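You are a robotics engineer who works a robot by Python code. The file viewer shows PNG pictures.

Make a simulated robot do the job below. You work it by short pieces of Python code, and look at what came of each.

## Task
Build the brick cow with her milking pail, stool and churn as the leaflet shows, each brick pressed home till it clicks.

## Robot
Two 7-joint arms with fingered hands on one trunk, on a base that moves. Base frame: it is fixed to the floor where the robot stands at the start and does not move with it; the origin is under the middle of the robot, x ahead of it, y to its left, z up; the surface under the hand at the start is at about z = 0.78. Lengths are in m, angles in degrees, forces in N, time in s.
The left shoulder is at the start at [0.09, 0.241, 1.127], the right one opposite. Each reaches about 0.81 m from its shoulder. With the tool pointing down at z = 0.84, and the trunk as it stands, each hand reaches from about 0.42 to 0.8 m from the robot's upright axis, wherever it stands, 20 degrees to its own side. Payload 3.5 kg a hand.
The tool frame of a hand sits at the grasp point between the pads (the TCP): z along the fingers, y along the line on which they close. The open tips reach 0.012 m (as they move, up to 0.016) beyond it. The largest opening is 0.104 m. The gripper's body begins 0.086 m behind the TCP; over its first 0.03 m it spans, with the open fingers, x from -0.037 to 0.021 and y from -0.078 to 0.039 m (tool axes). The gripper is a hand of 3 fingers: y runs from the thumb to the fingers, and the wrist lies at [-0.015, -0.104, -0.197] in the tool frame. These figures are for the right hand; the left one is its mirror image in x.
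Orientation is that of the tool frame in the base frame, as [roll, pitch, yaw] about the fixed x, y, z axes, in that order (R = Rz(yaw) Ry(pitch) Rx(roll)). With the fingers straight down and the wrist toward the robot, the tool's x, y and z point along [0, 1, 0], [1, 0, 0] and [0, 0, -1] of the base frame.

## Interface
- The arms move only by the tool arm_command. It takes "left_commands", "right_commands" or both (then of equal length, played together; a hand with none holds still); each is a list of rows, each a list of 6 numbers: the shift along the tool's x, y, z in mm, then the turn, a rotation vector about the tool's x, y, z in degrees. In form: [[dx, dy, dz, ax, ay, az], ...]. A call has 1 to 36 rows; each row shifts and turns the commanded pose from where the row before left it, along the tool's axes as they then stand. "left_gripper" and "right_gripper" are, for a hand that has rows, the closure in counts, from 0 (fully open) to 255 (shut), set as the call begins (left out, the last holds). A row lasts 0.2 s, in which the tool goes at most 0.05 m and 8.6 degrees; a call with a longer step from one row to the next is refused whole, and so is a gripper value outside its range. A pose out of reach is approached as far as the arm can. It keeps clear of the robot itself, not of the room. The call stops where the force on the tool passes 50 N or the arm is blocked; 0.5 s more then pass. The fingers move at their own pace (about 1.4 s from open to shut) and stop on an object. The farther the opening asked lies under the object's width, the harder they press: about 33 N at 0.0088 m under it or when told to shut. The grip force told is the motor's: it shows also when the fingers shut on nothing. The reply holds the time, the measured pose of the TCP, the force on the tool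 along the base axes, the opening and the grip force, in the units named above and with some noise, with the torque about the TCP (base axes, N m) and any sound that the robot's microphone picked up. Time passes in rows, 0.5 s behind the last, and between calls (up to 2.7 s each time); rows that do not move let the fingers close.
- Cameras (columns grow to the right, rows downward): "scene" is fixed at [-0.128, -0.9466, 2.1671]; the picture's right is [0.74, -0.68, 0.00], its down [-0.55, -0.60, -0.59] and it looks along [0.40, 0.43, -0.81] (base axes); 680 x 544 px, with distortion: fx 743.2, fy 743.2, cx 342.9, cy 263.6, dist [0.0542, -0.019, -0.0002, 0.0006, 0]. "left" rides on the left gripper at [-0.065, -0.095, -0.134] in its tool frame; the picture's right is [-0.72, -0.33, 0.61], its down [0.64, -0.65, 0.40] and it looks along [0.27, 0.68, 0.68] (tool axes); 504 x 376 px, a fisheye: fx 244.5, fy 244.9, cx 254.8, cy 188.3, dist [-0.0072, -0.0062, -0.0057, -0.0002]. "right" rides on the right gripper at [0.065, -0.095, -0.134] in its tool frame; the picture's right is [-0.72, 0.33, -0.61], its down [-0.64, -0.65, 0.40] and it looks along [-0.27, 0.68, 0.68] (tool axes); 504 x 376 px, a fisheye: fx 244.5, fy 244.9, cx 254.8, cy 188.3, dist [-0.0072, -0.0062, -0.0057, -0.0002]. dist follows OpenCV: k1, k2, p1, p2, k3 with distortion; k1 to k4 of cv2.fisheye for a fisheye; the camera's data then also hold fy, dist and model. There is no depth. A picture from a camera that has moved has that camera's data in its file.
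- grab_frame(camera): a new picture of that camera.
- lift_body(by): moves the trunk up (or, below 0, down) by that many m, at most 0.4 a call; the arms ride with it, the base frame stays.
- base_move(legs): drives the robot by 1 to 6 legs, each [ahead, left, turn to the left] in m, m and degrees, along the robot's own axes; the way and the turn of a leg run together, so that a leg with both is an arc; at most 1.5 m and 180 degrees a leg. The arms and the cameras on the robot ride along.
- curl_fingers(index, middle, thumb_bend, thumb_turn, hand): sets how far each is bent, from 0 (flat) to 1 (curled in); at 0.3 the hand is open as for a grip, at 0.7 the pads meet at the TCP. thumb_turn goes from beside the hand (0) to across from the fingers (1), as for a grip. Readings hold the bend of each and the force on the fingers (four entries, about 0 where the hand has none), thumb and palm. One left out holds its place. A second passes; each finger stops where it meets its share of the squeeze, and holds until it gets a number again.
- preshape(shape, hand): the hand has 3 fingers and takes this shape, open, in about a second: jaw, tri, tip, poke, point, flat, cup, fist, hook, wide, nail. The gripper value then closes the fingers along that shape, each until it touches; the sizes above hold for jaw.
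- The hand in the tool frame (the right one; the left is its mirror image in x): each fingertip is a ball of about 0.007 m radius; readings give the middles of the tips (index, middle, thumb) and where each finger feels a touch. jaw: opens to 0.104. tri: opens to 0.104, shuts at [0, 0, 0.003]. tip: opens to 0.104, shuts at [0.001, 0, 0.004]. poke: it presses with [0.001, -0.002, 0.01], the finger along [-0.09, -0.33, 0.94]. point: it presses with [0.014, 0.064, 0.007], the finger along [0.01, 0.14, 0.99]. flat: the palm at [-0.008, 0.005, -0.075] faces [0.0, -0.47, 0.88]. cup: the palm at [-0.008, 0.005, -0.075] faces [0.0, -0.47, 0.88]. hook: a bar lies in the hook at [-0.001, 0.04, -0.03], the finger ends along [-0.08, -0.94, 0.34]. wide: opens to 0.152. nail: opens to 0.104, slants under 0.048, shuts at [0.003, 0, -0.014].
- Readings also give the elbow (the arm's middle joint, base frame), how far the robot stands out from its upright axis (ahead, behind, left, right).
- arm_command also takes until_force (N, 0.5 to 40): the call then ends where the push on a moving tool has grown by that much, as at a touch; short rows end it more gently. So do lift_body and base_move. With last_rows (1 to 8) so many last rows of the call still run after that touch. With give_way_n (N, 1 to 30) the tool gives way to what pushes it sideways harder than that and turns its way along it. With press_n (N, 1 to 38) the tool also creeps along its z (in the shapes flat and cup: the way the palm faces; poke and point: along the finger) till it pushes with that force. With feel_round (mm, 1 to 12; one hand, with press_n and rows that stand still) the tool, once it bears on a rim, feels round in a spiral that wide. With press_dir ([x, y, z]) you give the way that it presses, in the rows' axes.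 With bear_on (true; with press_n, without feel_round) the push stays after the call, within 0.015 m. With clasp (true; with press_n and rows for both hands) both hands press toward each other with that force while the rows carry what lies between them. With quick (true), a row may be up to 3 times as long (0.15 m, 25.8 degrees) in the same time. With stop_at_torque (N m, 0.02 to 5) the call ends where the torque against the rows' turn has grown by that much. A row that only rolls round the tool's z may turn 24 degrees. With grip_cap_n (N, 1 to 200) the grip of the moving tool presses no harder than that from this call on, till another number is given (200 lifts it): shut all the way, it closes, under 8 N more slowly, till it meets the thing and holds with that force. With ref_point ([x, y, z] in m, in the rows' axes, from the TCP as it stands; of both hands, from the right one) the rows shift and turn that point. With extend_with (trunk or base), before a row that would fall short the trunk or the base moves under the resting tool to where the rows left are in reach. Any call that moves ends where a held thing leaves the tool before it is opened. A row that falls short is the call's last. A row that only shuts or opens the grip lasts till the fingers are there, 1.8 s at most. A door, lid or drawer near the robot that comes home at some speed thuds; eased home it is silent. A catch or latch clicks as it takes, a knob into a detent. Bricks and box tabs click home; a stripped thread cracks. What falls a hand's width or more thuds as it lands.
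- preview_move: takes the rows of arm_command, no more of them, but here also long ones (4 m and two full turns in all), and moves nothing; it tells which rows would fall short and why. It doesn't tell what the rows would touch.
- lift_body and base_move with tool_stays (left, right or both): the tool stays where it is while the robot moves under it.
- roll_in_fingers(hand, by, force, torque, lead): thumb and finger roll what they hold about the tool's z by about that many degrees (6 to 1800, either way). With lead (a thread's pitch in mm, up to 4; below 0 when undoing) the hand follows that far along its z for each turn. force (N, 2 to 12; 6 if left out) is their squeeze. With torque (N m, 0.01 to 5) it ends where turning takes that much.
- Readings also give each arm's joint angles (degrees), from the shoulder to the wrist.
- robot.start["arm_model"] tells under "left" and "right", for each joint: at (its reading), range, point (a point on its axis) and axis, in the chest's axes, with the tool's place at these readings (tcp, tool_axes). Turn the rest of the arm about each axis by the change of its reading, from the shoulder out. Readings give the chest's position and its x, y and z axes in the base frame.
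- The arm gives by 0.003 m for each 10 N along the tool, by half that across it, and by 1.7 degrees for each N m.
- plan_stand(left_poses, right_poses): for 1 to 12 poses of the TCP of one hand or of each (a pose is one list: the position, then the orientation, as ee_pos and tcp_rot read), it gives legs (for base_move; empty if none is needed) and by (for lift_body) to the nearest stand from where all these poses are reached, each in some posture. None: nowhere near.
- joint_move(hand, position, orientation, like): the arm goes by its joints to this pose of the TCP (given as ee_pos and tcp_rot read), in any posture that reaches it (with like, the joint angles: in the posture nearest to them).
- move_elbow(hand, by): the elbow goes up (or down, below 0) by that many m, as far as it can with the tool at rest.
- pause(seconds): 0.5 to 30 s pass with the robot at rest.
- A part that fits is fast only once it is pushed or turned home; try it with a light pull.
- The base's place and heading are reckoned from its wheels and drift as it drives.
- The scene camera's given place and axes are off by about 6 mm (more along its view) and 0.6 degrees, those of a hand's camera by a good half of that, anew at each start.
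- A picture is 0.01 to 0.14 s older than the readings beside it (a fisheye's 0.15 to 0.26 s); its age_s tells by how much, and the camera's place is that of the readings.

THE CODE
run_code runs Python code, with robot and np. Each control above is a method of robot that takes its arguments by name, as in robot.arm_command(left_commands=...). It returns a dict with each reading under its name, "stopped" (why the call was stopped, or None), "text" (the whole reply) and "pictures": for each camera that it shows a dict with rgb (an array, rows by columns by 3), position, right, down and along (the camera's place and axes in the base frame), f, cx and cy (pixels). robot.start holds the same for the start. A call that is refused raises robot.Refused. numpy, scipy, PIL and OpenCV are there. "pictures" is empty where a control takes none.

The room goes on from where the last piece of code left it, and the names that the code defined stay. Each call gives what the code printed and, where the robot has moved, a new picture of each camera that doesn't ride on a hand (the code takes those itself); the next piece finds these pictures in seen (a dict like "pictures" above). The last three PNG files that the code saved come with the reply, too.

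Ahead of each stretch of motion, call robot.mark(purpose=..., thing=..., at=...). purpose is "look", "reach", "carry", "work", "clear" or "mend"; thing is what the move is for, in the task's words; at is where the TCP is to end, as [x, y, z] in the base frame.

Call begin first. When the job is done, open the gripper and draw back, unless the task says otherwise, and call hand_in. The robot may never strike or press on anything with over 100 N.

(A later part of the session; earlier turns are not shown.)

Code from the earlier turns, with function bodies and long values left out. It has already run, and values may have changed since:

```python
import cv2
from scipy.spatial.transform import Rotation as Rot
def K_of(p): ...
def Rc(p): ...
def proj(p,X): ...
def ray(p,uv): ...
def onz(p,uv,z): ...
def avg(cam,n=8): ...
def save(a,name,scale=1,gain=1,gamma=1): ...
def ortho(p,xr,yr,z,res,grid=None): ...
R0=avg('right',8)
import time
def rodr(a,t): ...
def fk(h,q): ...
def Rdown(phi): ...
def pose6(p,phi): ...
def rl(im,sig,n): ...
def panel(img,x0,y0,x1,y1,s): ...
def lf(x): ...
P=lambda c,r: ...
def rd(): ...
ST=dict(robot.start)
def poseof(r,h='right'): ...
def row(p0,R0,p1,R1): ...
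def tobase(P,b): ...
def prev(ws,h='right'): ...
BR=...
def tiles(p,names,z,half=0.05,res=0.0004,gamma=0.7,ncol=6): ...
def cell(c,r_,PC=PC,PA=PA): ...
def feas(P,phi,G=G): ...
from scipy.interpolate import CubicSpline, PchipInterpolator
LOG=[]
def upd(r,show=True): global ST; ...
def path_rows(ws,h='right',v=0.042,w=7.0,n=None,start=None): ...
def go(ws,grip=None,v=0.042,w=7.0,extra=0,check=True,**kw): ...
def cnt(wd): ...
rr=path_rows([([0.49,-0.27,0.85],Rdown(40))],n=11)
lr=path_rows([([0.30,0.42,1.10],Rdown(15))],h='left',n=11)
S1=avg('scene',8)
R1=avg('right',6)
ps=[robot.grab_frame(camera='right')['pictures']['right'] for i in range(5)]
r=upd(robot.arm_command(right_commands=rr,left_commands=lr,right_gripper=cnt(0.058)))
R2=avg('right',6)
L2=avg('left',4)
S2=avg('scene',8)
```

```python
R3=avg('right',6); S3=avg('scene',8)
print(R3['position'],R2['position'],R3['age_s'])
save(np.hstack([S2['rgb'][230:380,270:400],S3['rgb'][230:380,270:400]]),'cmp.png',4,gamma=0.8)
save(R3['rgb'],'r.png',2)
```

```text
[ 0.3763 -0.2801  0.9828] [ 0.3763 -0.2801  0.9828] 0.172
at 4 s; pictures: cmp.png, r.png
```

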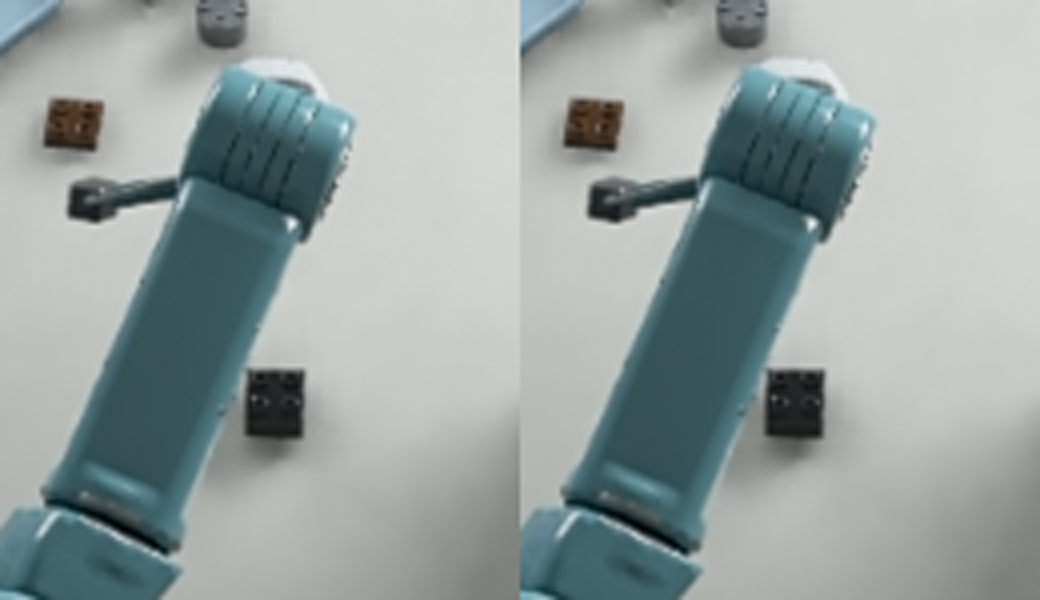

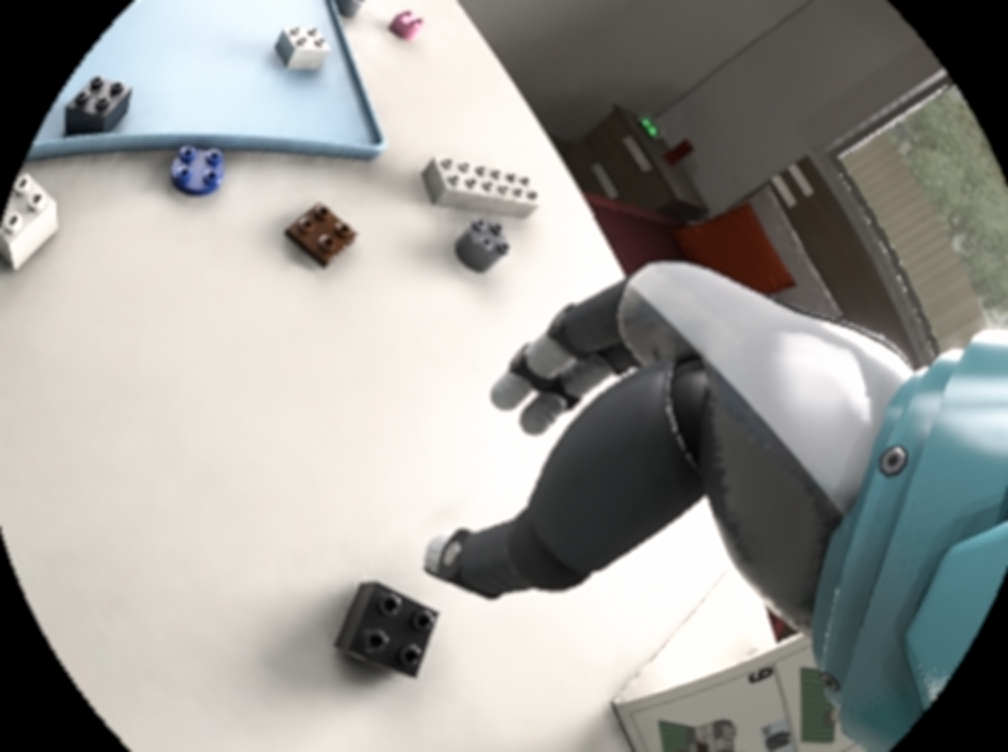

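```python
r=upd(robot.pause(seconds=0.5))
R3=avg('right',6); S3=avg('scene',8)
save(R3['rgb'],'r.png',2)
```

```text
t 4.8 stop None p [0.4878, -0.2701, 0.8483] [-180.0, 0.0, 129.9] F [0.3, 0.2, 0.4] T [0.02, -0.01, 0.05] w 0.0567 0.1 q [53.6, 43.3, -32.2, 89.9, 65.8, -72.1, -16.0] {'left_mean force': [0.28, 0.45, 0.15], 'right_mean force': [0.09, -0.04, 0.08]}
at 5 s; pictures: scene, r.png
```

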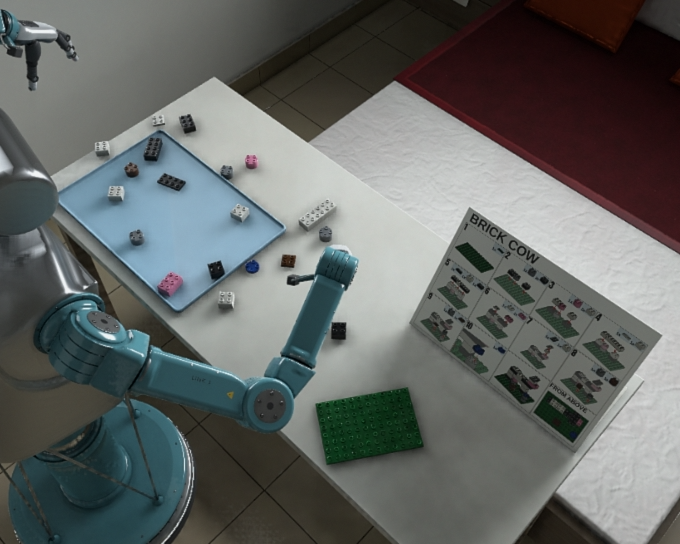

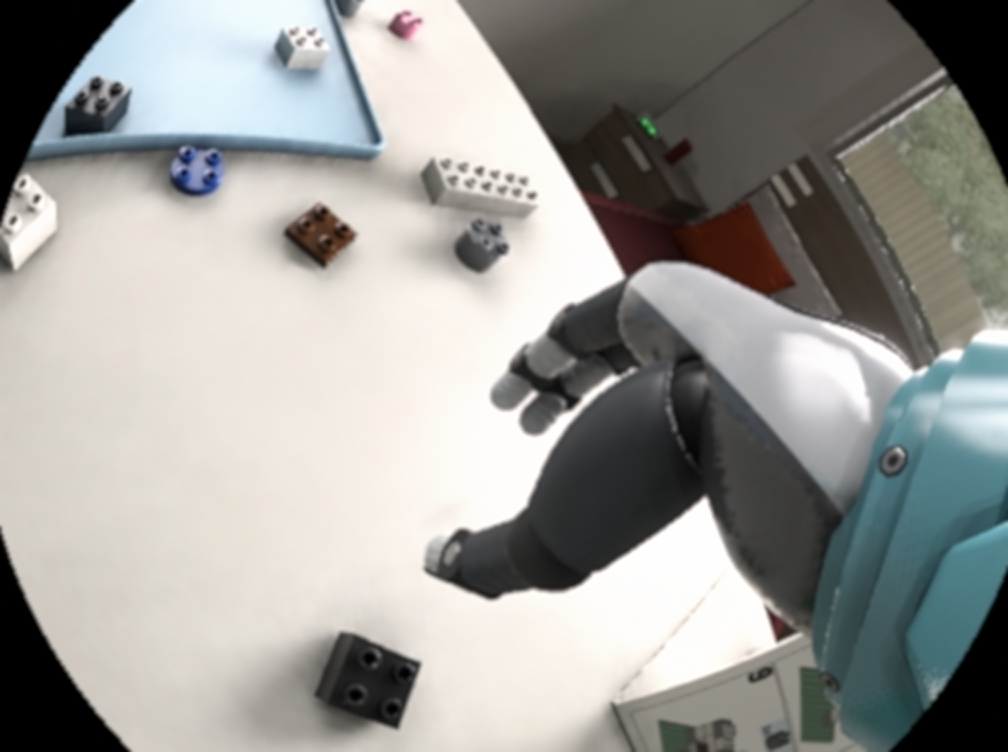

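```python
lib=r'''
PIT=0.016; GEO=dict(sr=0.0047,sh=0.0045,hr=0.003,gap=0.0002,H=0.0192,HP=0.0096,HB=0.004)
def mkpose(x,y,z,yaw,rx=0,ry=0):
    T=np.eye(4); T[:3,:3]=Rot.from_euler('xyz',[rx,ry,yaw],degrees=True).as_matrix(); T[:3,3]=[x,y,z]; return T
def ap(T,P): return np.asarray(P)@T[:3,:3].T+T[:3,3]
_c=np.linspace(0,2*np.pi,14,endpoint=False); CIRC=np.c_[np.cos(_c),np.sin(_c),0*_c]
def subdiv(Q,n):
    Q=np.array(Q,float); return np.vstack([Q[i]+(Q[(i+1)%len(Q)]-Q[i])*np.arange(n)[:,None]/n for i in range(len(Q))])
def polys(p,ob,T):
    """ob: dict nx,ny,h,round,tag ; origin bottom centre. returns [(label,uv)] in paint order"""
    g=GEO; nx,ny,h=ob['nx'],ob['ny'],ob['h']; tag=ob.get('tag',''); a=nx*PIT/2-g['gap']/2; b=ny*PIT/2-g['gap']/2
    C=(p['position']-T[:3,3])@T[:3,:3]; out=[]; n=2 if nx<5 else 8
    if ob.get('round'):
        t=np.linspace(0,2*np.pi,33)+np.arctan2(C[1],C[0])
        for i in list(range(8))+list(range(24,32)):
            q=[[a*np.cos(t[i]),a*np.sin(t[i]),0],[a*np.cos(t[i+1]),a*np.sin(t[i+1]),0],[a*np.cos(t[i+1]),a*np.sin(t[i+1]),h],[a*np.cos(t[i]),a*np.sin(t[i]),h]]
            out.append((tag+'s%d'%(i//4),np.array(q),0))
        out.append((tag+'top',np.c_[a*np.cos(t[:-1]),a*np.sin(t[:-1]),np.full(32,h)],0))
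    else:
        for k,(s,vis) in enumerate([(1,C[0]>a),(-1,C[0]<-a)]):
            if vis: out.append((tag+'sx',subdiv([[s*a,-b,0],[s*a,b,0],[s*a,b,h],[s*a,-b,h]],n),0))
        for k,(s,vis) in enumerate([(1,C[1]>b),(-1,C[1]<-b)]):
            if vis: out.append((tag+'sy',subdiv([[-a,s*b,0],[a,s*b,0],[a,s*b,h],[-a,s*b,h]],n),0))
        out.append((tag+'top',subdiv([[-a,-b,h],[a,-b,h],[a,b,h],[-a,b,h]],n),0))
    S=np.array([[(i-(nx-1)/2)*PIT,(j-(ny-1)/2)*PIT,h] for i in range(nx) for j in range(ny)])
    S=S[np.argsort(-np.linalg.norm(S-C,axis=1))]; up=np.array([0,0,g['sh']])
    for s in S:
        out.append((tag+'ss',np.vstack([s+g['sr']*CIRC,s+up+g['sr']*CIRC]),1))
        out.append((tag+'st',s+up+g['sr']*CIRC,0)); out.append((tag+'sh',s+up+g['hr']*CIRC,0))
    uv=proj(p,ap(T,np.vstack([o[1] for o in out]))); res=[]; k=0
    for l,P,hull in out:
        u=uv[k:k+len(P)]; k+=len(P)
        if hull: u=cv2.convexHull(u.astype(np.float32))[:,0]
        res.append((l,u))
    return res
SS=5
def render(pl,box,labs,sig):
    x0,y0,x1,y1=box; W,H=x1-x0,y1-y0; im=np.zeros((H*SS,W*SS),np.uint8)
    for l,u in pl:
        if l not in labs: labs[l]=len(labs)+1
        cv2.fillPoly(im,[np.round((((u-[x0,y0])+0.5)*SS-0.5)*16).astype(np.int32)],labs[l],cv2.LINE_8,4)
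    n=len(labs)+1
    idx=(np.arange(H*SS)//SS)[:,None]*W+(np.arange(W*SS)//SS)[None,:]
    A=np.bincount((idx*n+im).ravel(),minlength=H*W*n).reshape(H,W,n).astype(np.float32)/SS**2
    A=cv2.GaussianBlur(A,(0,0),sig)
    return A.reshape(H,W,n)
def fit(p,build,x0,steps,mask=None,margin=5,sig=1.0,iters=8,gam=1.0,prior=None,roi=None,verbose=False,sigs=None):
    """build(x)-> list of (ob,T) in paint order"""
    x=np.array(x0,float); steps=np.array(steps,float); free=np.nonzero(steps)[0]; xi=x.copy()
    img=(p['rgb'].astype(np.float32)/255)**gam; Hh,Ww=img.shape[:2]
    def PL(x): return [q for ob,T in build(x) for q in polys(p,ob,T)]
    for eb in (sigs or [2.0,0]):
        im=cv2.GaussianBlur(img,(0,0),eb) if eb else img; sg=np.hypot(sig,eb); mg=int(margin+2*eb)
        pl=PL(x); plr=pl if roi is None else [q for ob,T in roi(x) for q in polys(p,ob,T)]
        U=np.vstack([u for l,u in plr])
        box=(max(0,int(U[:,0].min())-mg-3),max(0,int(U[:,1].min())-mg-3),min(Ww,int(U[:,0].max())+mg+4),min(Hh,int(U[:,1].max())+mg+4))
        labs={}; A=render(plr,box,labs,0.3)
        m=cv2.dilate((A[...,0]<0.5).astype(np.uint8),cv2.getStructuringElement(cv2.MORPH_ELLIPSE,(2*mg+1,2*mg+1)))>0
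        if mask is not None:
            mm=mask if not eb else cv2.erode(mask.astype(np.uint8),np.ones((int(2*eb)+1,)*2,np.uint8))>0
            m&=mm[box[1]:box[3],box[0]:box[2]]
        Y=im[box[1]:box[3],box[0]:box[2]][m]; yy,xx=np.nonzero(m); xx=(xx-xx.mean())/(xx.std()+1); yy=(yy-yy.mean())/(yy.std()+1)
        labs={}; render(pl,box,labs,sg); w=np.ones(len(Y))
        def design(x):
            A=render(PL(x),box,dict(labs),sg)[m][:,:len(labs)+1]
            ex=[A[:,0]*xx,A[:,0]*yy,A[:,0]*xx*xx,A[:,0]*yy*yy,A[:,0]*xx*yy,(1-A[:,0])*xx,(1-A[:,0])*yy]
            return np.c_[A,np.array(ex).T].astype(float)
        for it in range(iters):
            A=design(x); Aw=A*w[:,None]; G=np.linalg.inv(Aw.T@A+1e-3*np.eye(A.shape[1])); c=G@(Aw.T@Y); res=Y-A@c
            e=np.linalg.norm(res,axis=1); sc=max(np.median(e)*3,0.03); w=1/(1+(e/sc)**2); Aw=A*w[:,None]
            G=np.linalg.inv(Aw.T@A+1e-3*np.eye(A.shape[1])); c=G@(Aw.T@Y); res=Y-A@c
            J=[]
            for k in free:
                dx=np.zeros(len(x)); dx[k]=steps[k]; j=(design(x+dx)-design(x-dx))@c/2; j-=A@(G@(Aw.T@j)); J.append((j*np.sqrt(w)[:,None]).ravel())
            J=np.array(J).T; Hs=J.T@J; g=J.T@(res*np.sqrt(w)[:,None]).ravel(); s2=np.sum(w[:,None]*res**2)/w.sum()/3*20
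            if prior is not None:
                lam=s2*(steps[free]/np.array(prior,float)[free])**2; Hs=Hs+np.diag(lam); g=g-lam*(x-xi)[free]/steps[free]
            dl=np.linalg.solve(Hs+1e-6*np.eye(len(free)),g)*1.2; dl*=min(1,(8 if eb else 4)/np.abs(dl).max()); x[free]+=dl*steps[free]
            if verbose: print(eb,it,np.round(x,4),np.sqrt(np.mean(res**2)))
            if np.abs(dl).max()<(0.4 if eb else 0.12): break
    sd=np.zeros(len(x)); sd[free]=np.sqrt(np.diag(np.linalg.inv(Hs+1e-6*np.eye(len(free))))*s2)*steps[free]
    return x,dict(rms=float(np.sqrt(np.mean(res**2))),sd=sd,box=box,pl=PL(x),n=len(Y))
def overlay(p,pl,box=None,s=6,gamma=0.7,mask=None,pad=6):
    if box is None:
        U=np.vstack([u for l,u in pl]); box=(int(U[:,0].min()),int(U[:,1].min()),int(U[:,0].max()),int(U[:,1].max()))
    Hh,Ww=p['rgb'].shape[:2]; x0,y0,x1,y1=max(0,box[0]-pad),max(0,box[1]-pad),min(Ww,box[2]+pad),min(Hh,box[3]+pad)
    im=cv2.resize(p['rgb'][y0:y1,x0:x1].astype(np.float32),None,fx=s,fy=s,interpolation=cv2.INTER_CUBIC)
    im=np.ascontiguousarray((255*(np.clip(im,0,255)/255)**gamma).astype(np.uint8))
    lab=np.zeros(im.shape[:2],np.int32); ids={}
    for k,(l,u) in enumerate(pl):
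        if l.endswith('sh'): continue
        key=l[:-1] if l[-1].isdigit() else l
        cv2.fillPoly(lab,[np.round((((u-[x0,y0])+0.5)*s-0.5)*16).astype(np.int32)],ids.setdefault(key,len(ids)+1),cv2.LINE_8,4)
    e=np.zeros(lab.shape,bool); e[1:]|=lab[1:]!=lab[:-1]; e[:,1:]|=lab[:,1:]!=lab[:,:-1]
    if mask is not None:
        mm=cv2.resize(mask[y0:y1,x0:x1].astype(np.uint8),None,fx=s,fy=s,interpolation=cv2.INTER_NEAREST)>0; e&=mm
        im[cv2.morphologyEx(mm.astype(np.uint8),cv2.MORPH_GRADIENT,np.ones((2,2),np.uint8))>0]=(0,200,255)
    im[e]=(0.35*im[e]+0.65*np.array([255,40,0])).astype(np.uint8)
    return im
def hcat(ims,H=None):
    H=H or max(i.shape[0] for i in ims)
    return np.hstack([np.pad(i,((0,H-i.shape[0]),(0,4),(0,0))) for i in ims])
def toolT(st):
    p,R=poseof(st); T=np.eye(4); T[:3,:3]=R; T[:3,3]=p; return T
def recam(p,mount=None):
    q=dict(p); C=p['T']@(MOUNT if mount is None else mount)
    q['position']=C[:3,3]; q['right'],q['down'],q['along']=C[:3,0],C[:3,1],C[:3,2]; return q
'''
open('lib.py','w').write(lib); exec(lib)
R0['T']=toolT(robot.start); R1['T']=toolT(LOG[0]); R3['T']=toolT(LOG[2]); R2['T']=toolT(LOG[1])
Ms=[]
for p in (R0,R1,R2,R3):
    C=np.eye(4); C[:3,:3]=Rc(p).T; C[:3,3]=p['position']; m=np.linalg.inv(p['T'])@C; Ms.append(m); print(m[:3,3].round(4),Rot.from_matrix(m[:3,:3]).as_rotvec(degrees=True).round(2))
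MOUNT0=np.eye(4); MOUNT0[:3,:3]=Rot.from_matrix([m[:3,:3] for m in Ms]).mean().as_matrix(); MOUNT0[:3,3]=np.mean([m[:3,3] for m in Ms],0); MOUNT=MOUNT0.copy()
p=recam(R3); B22=dict(nx=2,ny=2,h=0.0192)
c=onz(p,[[190,341]],0.80)[0]; print(c)
t=time.time()
x,inf=fit(p,lambda x:[(B22,mkpose(*x))],[c[0],c[1],0.78,47],[3e-4,3e-4,1e-3,1],verbose=True); print(time.time()-t,x,inf['sd'])
tips=ap(p['T'],np.array(LOG[2]['right_fingertips'])); tu=proj(p,tips); print(tu)
z=cv2.resize(p['rgb'][170:310,195:300],None,fx=6,fy=6,interpolation=cv2.INTER_CUBIC); z=np.ascontiguousarray((255*(np.clip(z,0,255)/255)**0.7).astype(np.uint8))
for u,X in zip(tu,tips): cv2.circle(z,tuple(np.round((u-[195,170]+0.5)*6).astype(int).tolist()),int(6*244.5*0.007/np.linalg.norm(X-p['position'])),(255,0,0),1)
save(hcat([overlay(p,inf['pl'],s=10),z]),'o.png')
```

```text
[ 0.0642 -0.0943 -0.1328] [-38.8   47.82 134.41]
[ 0.0644 -0.0946 -0.1348] [-38.83  47.93 134.38]
[ 0.0638 -0.0921 -0.1345] [-38.76  47.84 134.41]
[ 0.0639 -0.0922 -0.1345] [-38.8   47.83 134.43]
[ 0.43769942 -0.33331027  0.8       ]
2.0 0 [ 0.4384 -0.3351  0.772  47.913 ] 0.07670380973867212
2.0 1 [ 0.4374 -0.335   0.773  47.1333] 0.04304056948291611
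2.0 2 [ 0.4367 -0.3346  0.7748 46.196 ] 0.03922756769942867
2.0 3 [ 0.4368 -0.3347  0.7744 46.2658] 0.0394065326964457
2.0 4 [ 0.4367 -0.3346  0.7746 46.2262] 0.040087481392575265
0 0 [ 0.4376 -0.3349  0.7734 46.1245] 0.056618791996260624
0 1 [ 0.4383 -0.3353  0.7719 45.7579] 0.049552869605432384
0 2 [ 0.4387 -0.3356  0.7711 45.6706] 0.04729012542624714
0 3 [ 0.4385 -0.3353  0.7717 45.8323] 0.04712099597614876
0 4 [ 0.4388 -0.3356  0.7708 45.9893] 0.046244555050686594
0 5 [ 0.4386 -0.3355  0.7713 45.9061] 0.04644229328726809
0 6 [ 0.439  -0.3358  0.7702 46.0804] 0.04673903411754524
0 7 [ 0.439  -0.3358  0.7702 45.6773] 0.04685306607358627
0.382007360458374 [ 0.43904099 -0.33578663  0.77015348 45.67733283] [1.57552616e-04 1.08565748e-04 3.89211244e-04 1.90969548e-01]
[[255.09591606 198.71021293]
 [269.65206281 210.32615762]
 [224.7129632  280.09514128]]
at 5 s; pictures: o.png
```

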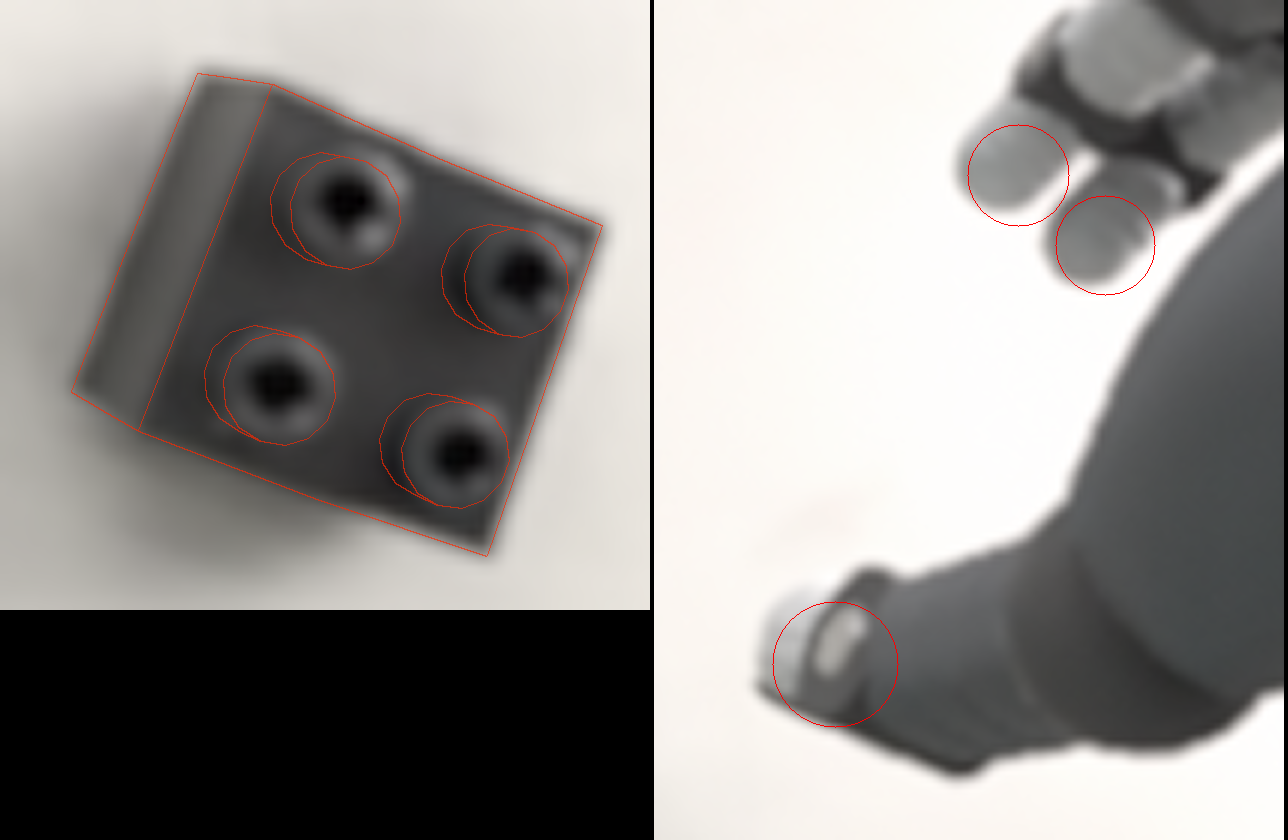

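```python
def bld(x):
    GEO['gap']=x[4]; GEO['sr']=x[5]; GEO['sh']=x[6]; GEO['hr']=x[7]
    return [(B22,mkpose(*x[:4]))]
for gam in (1,2.2):
  for sig in (0.8,1.1,1.4):
    x,inf=fit(p,bld,[0.4365,-0.334,0.778,46,0.0002,0.0047,0.0045,0.003],[3e-4,3e-4,1e-3,1,4e-4,3e-4,5e-4,3e-4],gam=gam,sig=sig,sigs=[0,0],margin=3)
    print(gam,sig,np.round(x,4),round(inf['rms'],4))
GEO.update(sr=0.0047,sh=0.0045,hr=0.003,gap=0.0002)
ims=[]
for n,ob,yaw,z0 in [('brp',dict(nx=2,ny=2,h=0.0064),45,0.78),('blue',dict(nx=2,ny=2,h=0.0064,round=1),-5,0.78),('grey1',dict(nx=2,ny=2,h=0.0192,round=1),-5,0.78),('w6',dict(nx=6,ny=2,h=0.0192),0,0.78),('blkB',B22,67,0.783),('wb',B22,18,0.783)]:
    out=[]
    for P_ in (R0,R1,R3):
        q=recam(P_); x0=[BR[n][0]+0.004,BR[n][1]-0.003,z0,yaw,ob['h']]
        try:
            x,inf=fit(q,lambda x:[({**ob,'h':x[4]},mkpose(*x[:4]))],x0,[5e-4,5e-4,0,2,5e-4 if P_ is R3 else 0],gam=1.5,sigs=[4,2,0],prior=[1,1,1,10,0.005])
            out.append(np.round(x,4).tolist())
        except Exception as e: out.append(str(e))
    ims.append(overlay(q,inf['pl'],s=5)); print(n,out)
save(np.vstack([np.pad(i,((0,0),(0,1000-i.shape[1]),(0,0))) for i in (hcat(ims[:3]),hcat(ims[3:]))]),'o.png')
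```

```text
1 0.8 [ 4.35200e-01 -3.32300e-01  7.82300e-01  4.55074e+01  2.40000e-03
  4.80000e-03  4.30000e-03  2.40000e-03] 0.0409
1 1.1 [ 4.36800e-01 -3.33700e-01  7.77300e-01  4.57976e+01  1.30000e-03
  4.20000e-03  4.40000e-03  3.00000e-03] 0.0418
1 1.4 [ 4.35500e-01 -3.32600e-01  7.81300e-01  4.55849e+01  1.80000e-03
  4.10000e-03  4.20000e-03  2.90000e-03] 0.0452
2.2 0.8 [ 4.36200e-01 -3.33200e-01  7.79400e-01  4.53416e+01  1.10000e-03
  4.70000e-03  3.90000e-03  2.90000e-03] 0.0324
2.2 1.1 [ 4.34100e-01 -3.31500e-01  7.85500e-01  4.58533e+01  1.80000e-03
  4.00000e-03  3.40000e-03  3.50000e-03] 0.0345
2.2 1.4 [ 4.34300e-01 -3.31700e-01  7.85100e-01  4.62586e+01  1.60000e-03
  5.50000e-03  5.10000e-03  1.50000e-03] 0.0472
brp [[0.4802, -0.1157, 0.78, 41.3795, 0.0064], [0.4806, -0.1153, 0.78, 40.857, 0.0064], [0.4796, -0.1171, 0.78, 41.9196, 0.0052]]
blue [[0.4097, -0.0725, 0.78, -2.3776, 0.0064], [0.4107, -0.072, 0.78, -5.6017, 0.0064], [0.4093, -0.0736, 0.78, -5.0153, 0.0041]]
grey1 [[0.5925, -0.1198, 0.78, -3.122, 0.0192], [0.5926, -0.1195, 0.78, -5.7036, 0.0192], [0.5894, -0.1201, 0.78, -5.0403, 0.0187]]
w6 [[0.6195, -0.0627, 0.78, 1.7903, 0.0192], [0.6202, -0.0627, 0.78, 1.7713, 0.0192], [0.6158, -0.0622, 0.78, 1.2233, 0.0261]]
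blkB [[0.3418, -0.0326, 0.783, 69.1309, 0.0192], [0.3415, -0.0319, 0.783, 66.9177, 0.0192], [0.342, -0.0492, 0.783, 76.0476, 0.0293]]
wb [[0.4857, 0.0581, 0.783, 18.6447, 0.0192], [0.4865, 0.0661, 0.783, 17.6458, 0.0192], [0.4795, 0.0543, 0.783, 15.037, 0.0257]]
at 5 s; pictures: o.png
```

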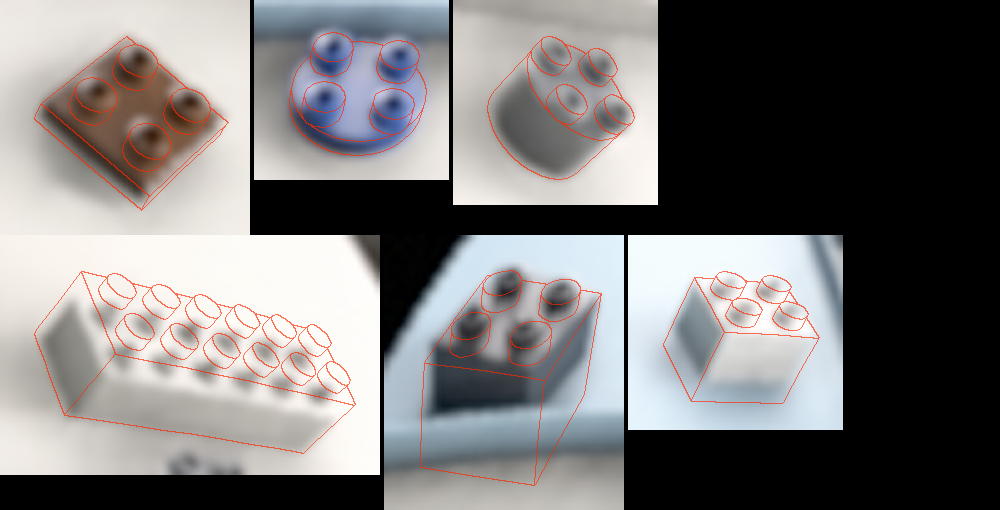

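```python
BEL=toolT(ST)
def integ(T,rows):
    T=T.copy()
    for r_ in rows:
        D=np.eye(4); D[:3,3]=np.array(r_[:3])/1000; D[:3,:3]=Rot.from_rotvec(r_[3:],degrees=True).as_matrix(); T=T@D
    return T
def brief(r):
    known=set(robot.start.keys())
    ex={k:v for k,v in r.items() if k not in known and 'joints allow' not in k and not k.startswith('left')}
    print('t',r['clock'],'stop',r['stopped'],'p',r['right_ee_pos'],r['right_tcp_rot'],'p-bel',np.round((np.array(r['right_ee_pos'])-BEL[:3,3])*1000,1).tolist(),'F',r['right_contact_force'],'T',r['right_wrist_torque'],'w',r['right_gripper_width'],r['right_gripper_force'],ex)
def cmd(rows,quiet=False,**kw):
    global BEL
    r=upd(robot.arm_command(right_commands=rows,**kw),show=False)
    BEL=integ(BEL,rows)
    if not quiet: brief(r)
    if r['stopped'] or 'press_n' in kw or 'until_force' in kw: BEL=toolT(ST)
    return r
def go(ws,grip=None,v=0.042,w=7.0,extra=0,check=True,**kw):
    rows=path_rows(ws,v=v,w=w,start=(BEL[:3,3],BEL[:3,:3]))+[[0.]*6]*extra
    if check:
        t=robot.preview_move(right_commands=rows[:36])['text']
        if not t.startswith('every'): print('PREVIEW',t); raise RuntimeError('short')
    if grip is not None: kw['right_gripper']=int(grip)
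    return cmd(rows,**kw)
PICS={}
def shot(name=None,n=4):
    p=avg('right',n); p['T']=BEL.copy(); p['Tr']=toolT(ST); p['campos']=p['position'].copy(); p['tips']=np.array(ST['right_fingertips']); p=recam(p)
    if name: PICS[name]=p
    return p
Z0=[0.]*6
robot.mark(purpose='reach',thing='black 2x2 brick',at=[0.436,-0.333,0.797])
Rg=Rdown(45.6)
go([([0.4375,-0.331,0.832],Rg),([0.436,-0.333,0.815],Rg),([0.436,-0.333,0.797],Rg)],v=0.025)
p=shot('A_open')
r=cmd([Z0],right_gripper=255); print(r['right_fingertips'],r['right_finger forces'],r['right_bend'])
p2=shot('A_grip')
save(hcat([p['rgb'][150:330,140:330],p2['rgb'][150:330,140:330]]),'o.png',3.5,gamma=0.7)
```

```text
t 6.6 stop None p [0.4374, -0.333, 0.7974] [179.9, -0.3, 135.6] p-bel [1.4, 0.0, 0.4] F [-0.1, -0.5, -0.1] T [0.01, 0.01, 0.01] w 0.0567 0.2 {}
t 8.3 stop None p [0.4375, -0.3332, 0.7976] [179.9, -0.2, 135.6] p-bel [1.5, -0.2, 0.6] F [-0.1, -0.1, -0.1] T [0.0, 0.01, 0.01] w 0.0274 32.6 {'right_mean force': [-0.14, -0.13, 0.13], 'right_touch': [[0.0054, 0.0157, 0.0033], [-0.0114, 0.0137, 0.0036], [0.0, -0.0168, 0.0033]]}
[[0.0054, 0.0195, 0.0036], [-0.0112, 0.0198, 0.0026], [0.0005, -0.0221, 0.0038]] [13.6, 6.6, 0.0, 0.0, 20.2, 0.0] [0.61, 0.61, 0.58, 1.0]
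at 8 s; pictures: scene, o.png
```

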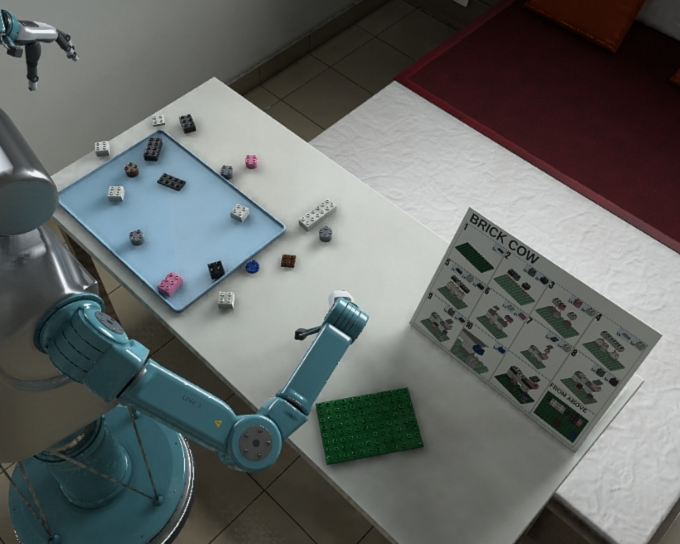

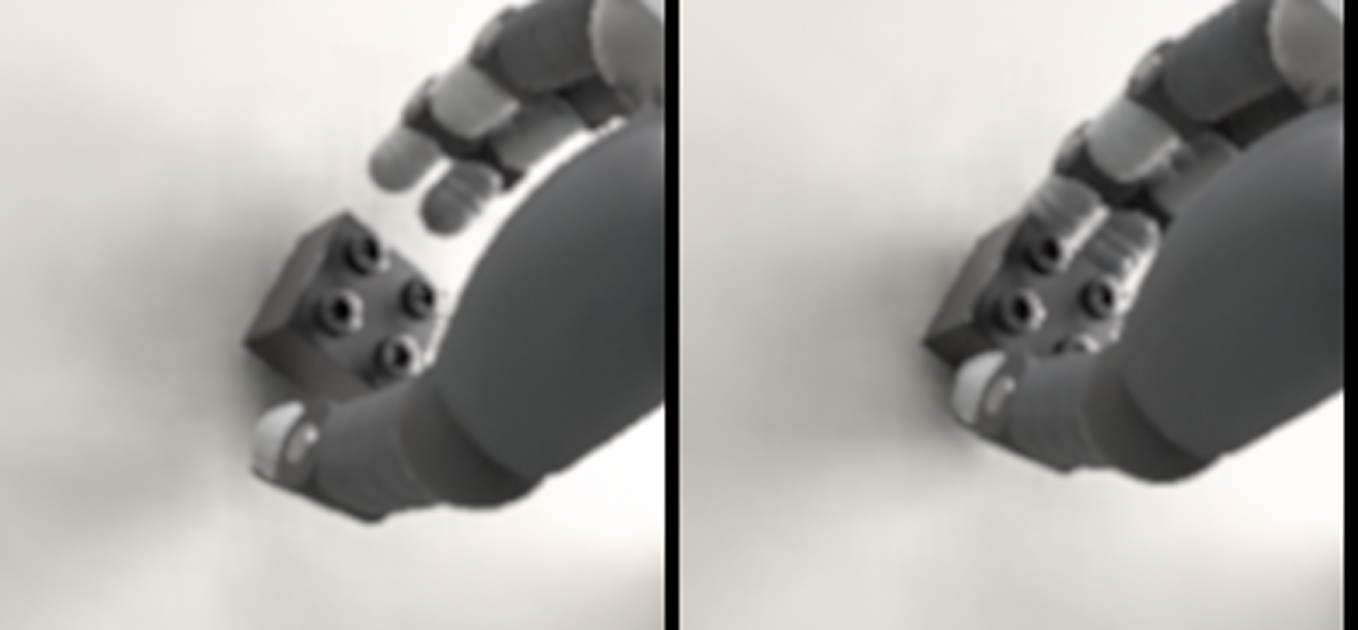

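```python
def mk_mask(pls,grow=1):
    m=np.zeros((376,504),np.uint8)
    for q in pls: cv2.fillPoly(m,[np.round(np.array(q)).astype(np.int32)],1)
    if grow: m=cv2.dilate(m,np.ones((2*grow+1,)*2,np.uint8))
    yy,xx=np.mgrid[:376,:504]; m[np.hypot(xx-254.8,yy-188.3)>252]=1
    return m==0
cr=lambda q:[(140+a/3.5-0.4,150+b/3.5-0.4) for a,b in q]
BODY=[(309,150),(315,136),(335,129),(352,132),(400,150),(450,172),(504,163),(504,376),(420,376),(405,340),(405,308),(380,296),(360,275),(352,250),(325,268),(318,200)]
M_OPEN=mk_mask([BODY,cr([(250,470),(252,425),(270,400),(325,398),(345,402),(415,378),(437,360),(450,300),(480,230),(540,165),(665,100),(665,410),(540,490),(440,505),(380,525),(330,515)]),
   cr([(365,165),(385,130),(410,100),(440,70),(480,20),(510,0),(600,-35),(665,0),(665,110),(500,200),(470,235),(440,240),(415,210),(380,195)])])
M_GRIP=mk_mask([BODY,cr([(271,400),(280,360),(310,348),(390,355),(425,345),(445,290),(480,225),(540,165),(665,100),(665,410),(530,470),(490,487),(430,470),(385,475),(280,425)]),
   cr([(345,212),(365,175),(380,130),(420,95),(460,50),(540,0),(600,-35),(665,0),(665,110),(480,225),(450,280),(420,265),(385,228)])])
def inhand(p,ob,x0,mask,steps=(3e-4,3e-4,0,0.7,0,0),**kw):
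    # x: brick origin in a hand frame (tool x, -tool y ... ) expressed as upright frame: X=tool x, Y=-tool y, Z=up
    F=p['T']@np.diag([1,-1,-1,1.])
    return fit(p,lambda x:[(ob,F@mkpose(*x))],x0,steps,mask=mask,**kw)
GEO.update(sr=0.0047,sh=0.0044,hr=0.003,gap=0.0006)
ims=[]
for nm,mk in (('A_open',M_OPEN),('A_grip',M_GRIP)):
    for gam in (1,2.2):
      for st in ((3e-4,3e-4,0,0.7,0,0),(3e-4,3e-4,6e-4,0.7,0,0)):
        x,inf=inhand(PICS[nm],B22,[0,0,-0.017,0,0,0],mk,steps=st,gam=gam,sig=0.9,margin=3); print(nm,gam,np.round(x[:3]*1000,2),np.round(x[3:],2),round(inf['rms'],4))
    ims.append(overlay(PICS[nm],inf['pl'],s=8,mask=mk,pad=12))
save(hcat(ims),'o.png')
```

```text
A_open 1 [  0.62   3.47 -17.  ] [-1.34  0.    0.  ] 0.0818
A_open 1 [ -2.97  -3.4  -26.09] [-0.24  0.    0.  ] 0.0652
A_open 2.2 [  0.57   3.32 -17.  ] [-1.13  0.    0.  ] 0.0634
A_open 2.2 [ -2.76  -3.81 -26.18] [-0.48  0.    0.  ] 0.0492
A_grip 1 [ -1.27   0.11 -17.  ] [-2.43  0.    0.  ] 0.0751
A_grip 1 [  1.3    4.72 -10.65] [-3.38  0.    0.  ] 0.0733
A_grip 2.2 [ -1.3   0.  -17. ] [-2.78  0.    0.  ] 0.0411
A_grip 2.2 [ 2.73  7.64 -7.1 ] [-4.16  0.    0.  ] 0.0407
at 8 s; pictures: o.png
```

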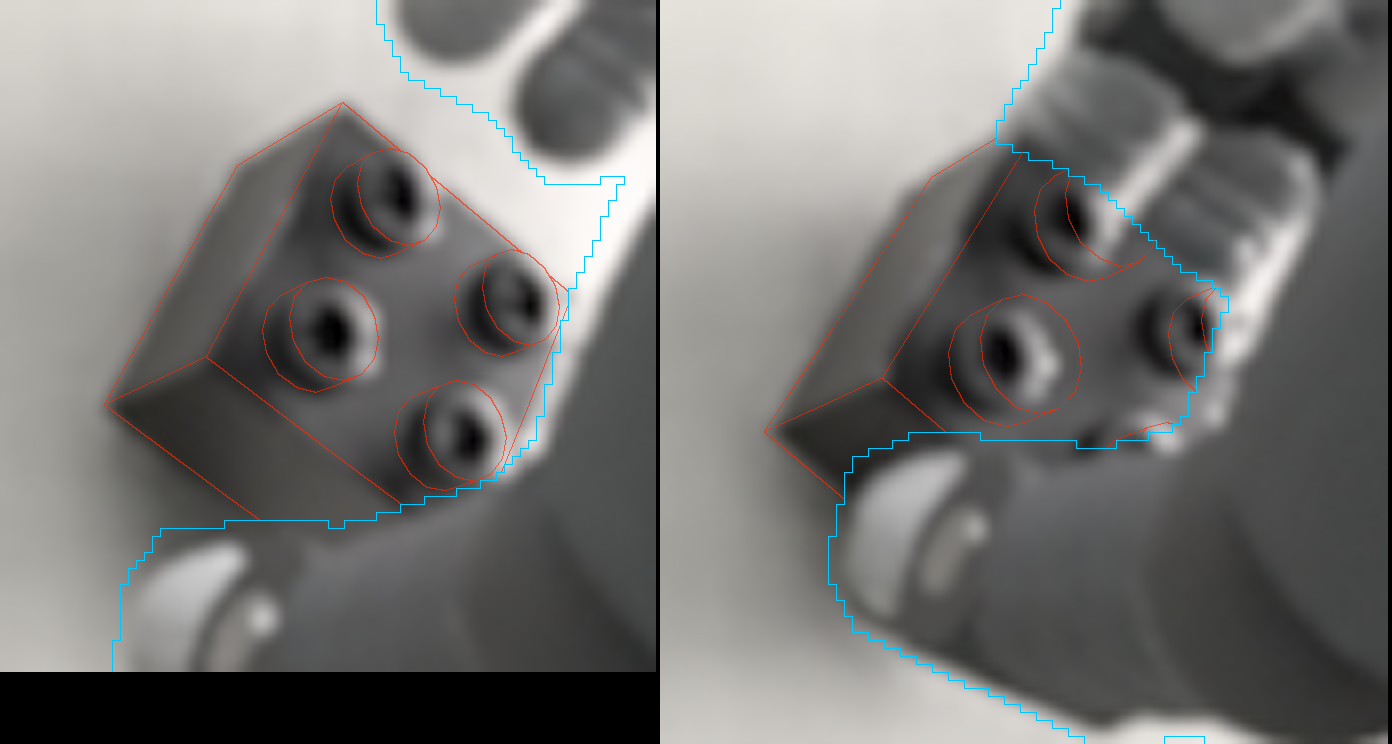

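```python
PLATE=dict(nx=12,ny=8,h=0.004,tag='g')
M_FULL=mk_mask([BODY,[(198,305),(215,277),(262,245),(268,225),(300,190),(252,185),(255,165),(310,135),(352,250),(280,292),(215,323),(200,320)]],2)
ims=[]
for nm,q,mk,x0 in (('R0',recam(R0),M_FULL,[0.335,-0.52,0.78,-31]),('R1',recam(R1),M_FULL,[0.335,-0.52,0.78,-31]),('S',S3,None,[0.323,-0.531,0.78,-32])):
    x,inf=fit(q,lambda x:[({**PLATE,'h':x[4]},mkpose(*x[:4]))],x0+[0.004],[8e-4,8e-4,0,0.5,1e-3 if nm=='S' else 0],mask=mk,gam=1.5,sig=0.9,sigs=[4,2,0],margin=3)
    print(nm,np.round(x,4),inf['rms']); ims.append(overlay(q,inf['pl'],s=4,mask=mk))
save(hcat(ims),'o.png')
```

```text
R0 [ 3.37900e-01 -5.28800e-01  7.80000e-01 -3.15607e+01  4.00000e-03] 0.018112092460499402
R1 [ 3.37600e-01 -5.29400e-01  7.80000e-01 -3.14456e+01  4.00000e-03] 0.015658931207199665
S [ 3.15000e-01 -5.37900e-01  7.80000e-01 -3.13671e+01  2.46000e-02] 0.018278625472856833
at 8 s; pictures: o.png
```

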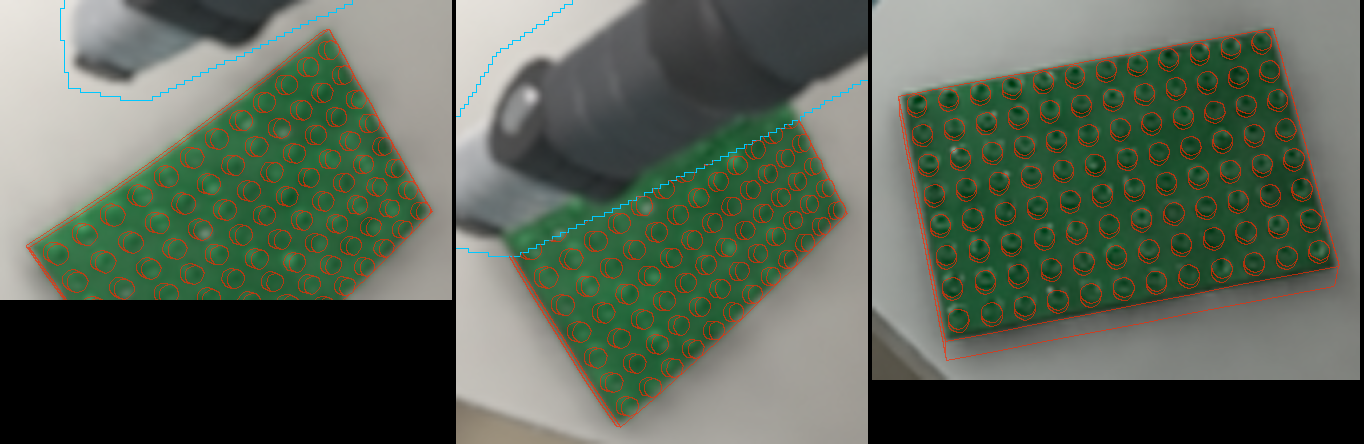

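```python
PL=np.array([0.3378,-0.529,0.78,-31.5])
def cellT(c,r_,z,PL_=None,rot=0):
    PL_=PL if PL_ is None else PL_
    return mkpose(*PL_)@mkpose((c-6)*PIT,(4-r_)*PIT,z,rot)
tg=cellT(2,2,0.004)[:3,3]; print(tg)
robot.mark(purpose='carry',thing='black 2x2 brick (hind foot)',at=[float(tg[0]),float(tg[1]),0.801])
p0=BEL[:3,3]
go([(p0+[0,0,0.025],BEL[:3,:3]),((p0+tg)/2*[1,1,0]+[0,0,0.86],Rdown(52)),([tg[0],tg[1],0.835],Rdown(58.5))],v=0.035,extra=1)
p=shot('A_hov'); save(p['rgb'],'r.png',2,gamma=0.7)
```

```text
[ 0.29995098 -0.46827561  0.784     ]
t 10.8 stop None p [0.3022, -0.4698, 0.8354] [-180.0, 0.0, 148.3] p-bel [2.2, -1.5, 0.4] F [0.8, -0.4, -0.6] T [-0.02, -0.02, 0.01] w 0.0139 23.4 {'right_touch': [[0.0018, 0.0028, 0.0026], [-0.005, 0.0229, 0.0069], [-0.0024, -0.0073, 0.0008]]}
at 11 s; pictures: scene, r.png
```

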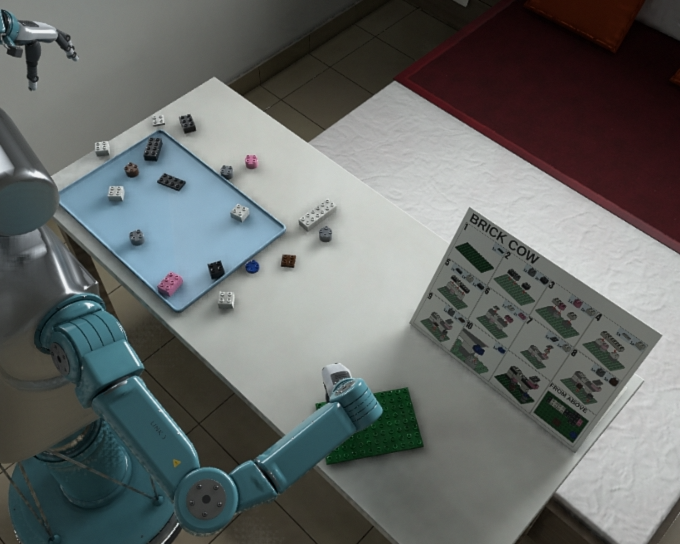

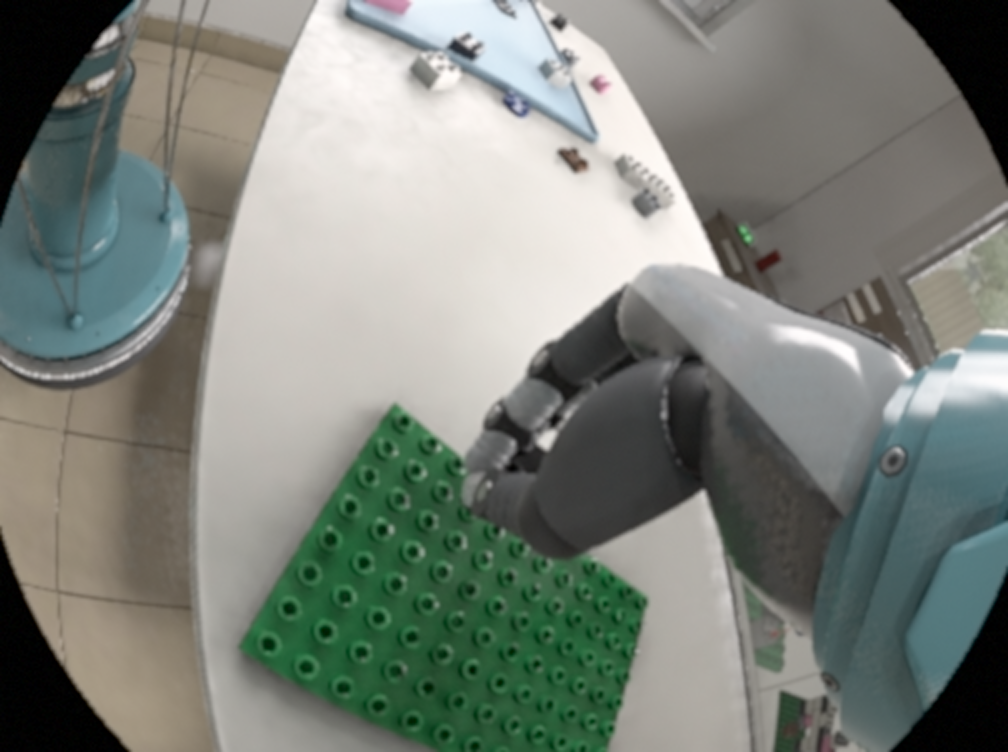

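```python
print(ST['text'])
S4=avg('scene',6); L4=avg('left',3)
save(hcat([cv2.resize(p['rgb'][170:300,210:340],None,fx=5.5,fy=5.5,interpolation=cv2.INTER_CUBIC),cv2.resize(S4['rgb'][345:435,290:380],None,fx=7,fy=7,interpolation=cv2.INTER_CUBIC)]),'o.png',gamma=0.6)
```

```text
clock: 10.8
left_ee_pos: [0.3, 0.4193, 1.1012]
left_tcp_rot: [180.0, 0.1, 105.1]
left_contact_force: [1.2, -0.4, -0.3]
left_wrist_torque: [-0.01, 0.02, 0.02]
left_gripper_width: 0.1038
left_gripper_force: 0.1
left_shape: jaw
left_bend: [0.3, 0.3, 0.3, 0.97]
left_finger forces: [0.0, 0.0, 0.0, 0.1, 0.1, 0.0]
left_fingertips: [[-0.0059, 0.0587, 0.003], [0.0111, 0.0589, 0.0038], [0.0005, -0.0584, 0.0021]]
left_joint angles: [123.5, 91.2, -73.0, 126.2, 84.8, -97.6, 46.6]
left_elbow: [0.0052, 0.5447, 1.1422]
right_ee_pos: [0.3022, -0.4698, 0.8354]
right_tcp_rot: [-180.0, 0.0, 148.3]
right_contact_force: [0.8, -0.4, -0.6]
right_wrist_torque: [-0.02, -0.02, 0.01]
right_gripper_width: 0.0139
right_gripper_force: 23.4
right_shape: jaw
right_bend: [0.74, 0.56, 0.65, 1.0]
right_finger forces: [14.3, 22.1, 0.1, 0.0, 18.3, 0.0]
right_fingertips: [[0.0048, -0.0015, -0.0011], [-0.0065, 0.023, 0.0063], [-0.0023, -0.0103, 0.0003]]
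right_touch: [[0.0018, 0.0028, 0.0026], [-0.005, 0.0229, 0.0069], [-0.0024, -0.0073, 0.0008]]
right_joint angles: [-10.3, 72.0, 21.1, 94.8, 106.3, -72.7, -65.3]
right_elbow: [-0.0157, -0.5331, 1.0405]
right joints allow a turn about the tool's z of: [200.0, -130.0]
trunk travel left (down, up): [-0.225, 0.529]
robot x, y, heading: [-0.0995, 0.0002, -0.0]
stands out: [0.473, 0.24, 0.607, 0.621]
chest position: [-0.0302, -0.0001, 1.1309]
chest axes: [[0.981, 0.0001, -0.194], [-0.0001, 1.0, 0.0], [0.194, 0.0, 0.981]]
at 11 s; pictures: o.png
```

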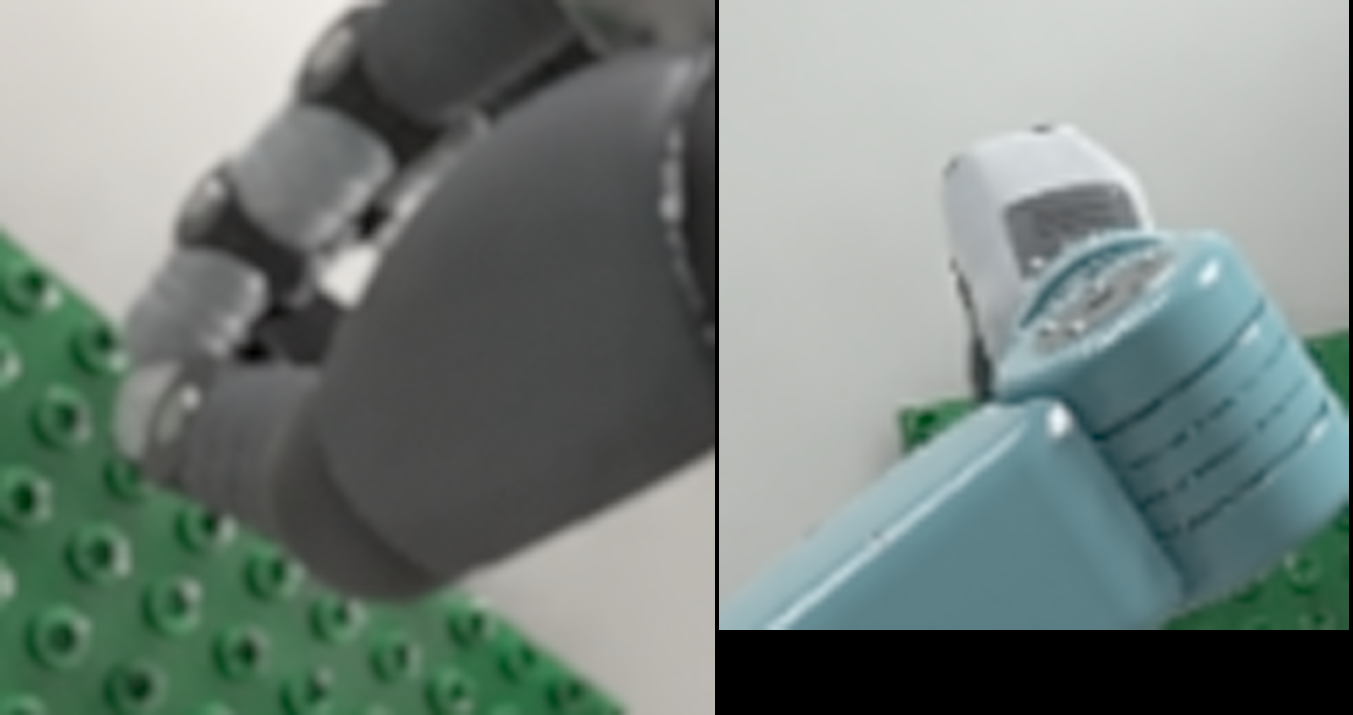

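```python
p=shot('A_hov',12)
Ti=np.linalg.inv(p['T'])
print('hole in tool',ap(Ti,onz(p,[[256,233.3]],BEL[2,3]+0.0066)))
F=p['T']@np.diag([1,-1,-1,1.])
z=cv2.resize(p['rgb'][205:260,230:290],None,fx=12,fy=12,interpolation=cv2.INTER_CUBIC)
o=overlay(p,polys(p,B22,F@mkpose(-0.015,-0.006,-0.018,0)),box=(230,205,290,260),s=12,pad=0,gamma=0.55)
save(hcat([255*(np.clip(z*1.8,0,255)/255)**0.7,o]),'o.png')
M_NOW=mk_mask([BODY,[(230,255),(232,225),(245,200),(265,175),(310,140),(352,250),(285,280),(262,275)]],2)
for st in ([5e-4,5e-4,0,0.3,0,0],[5e-4,5e-4,8e-4,0.3,0,0],[5e-4,5e-4,8e-4,0.3,0.4,0.4]):
    x,inf=fit(p,lambda x:[(PLATE,mkpose(*x))],list(PL)+[0,0],st,mask=M_NOW,gam=1.5,sig=0.9,sigs=[3,1.5,0],margin=3); print(np.round(x,4),inf['rms'])
save(overlay(p,inf['pl'],s=4,mask=M_NOW),'o2.png')
```

```text
hole in tool [[-0.00228154  0.00231066 -0.0066    ]]
[  0.3333  -0.5268   0.78   -31.6803   0.       0.    ] 0.024912410110671742
[  0.3341  -0.5268   0.7786 -31.6402   0.       0.    ] 0.02284961258921104
[  0.3338  -0.5268   0.779  -31.6583  -0.4585   0.0722] 0.022938079725029765
at 11 s; pictures: o.png, o2.png
```

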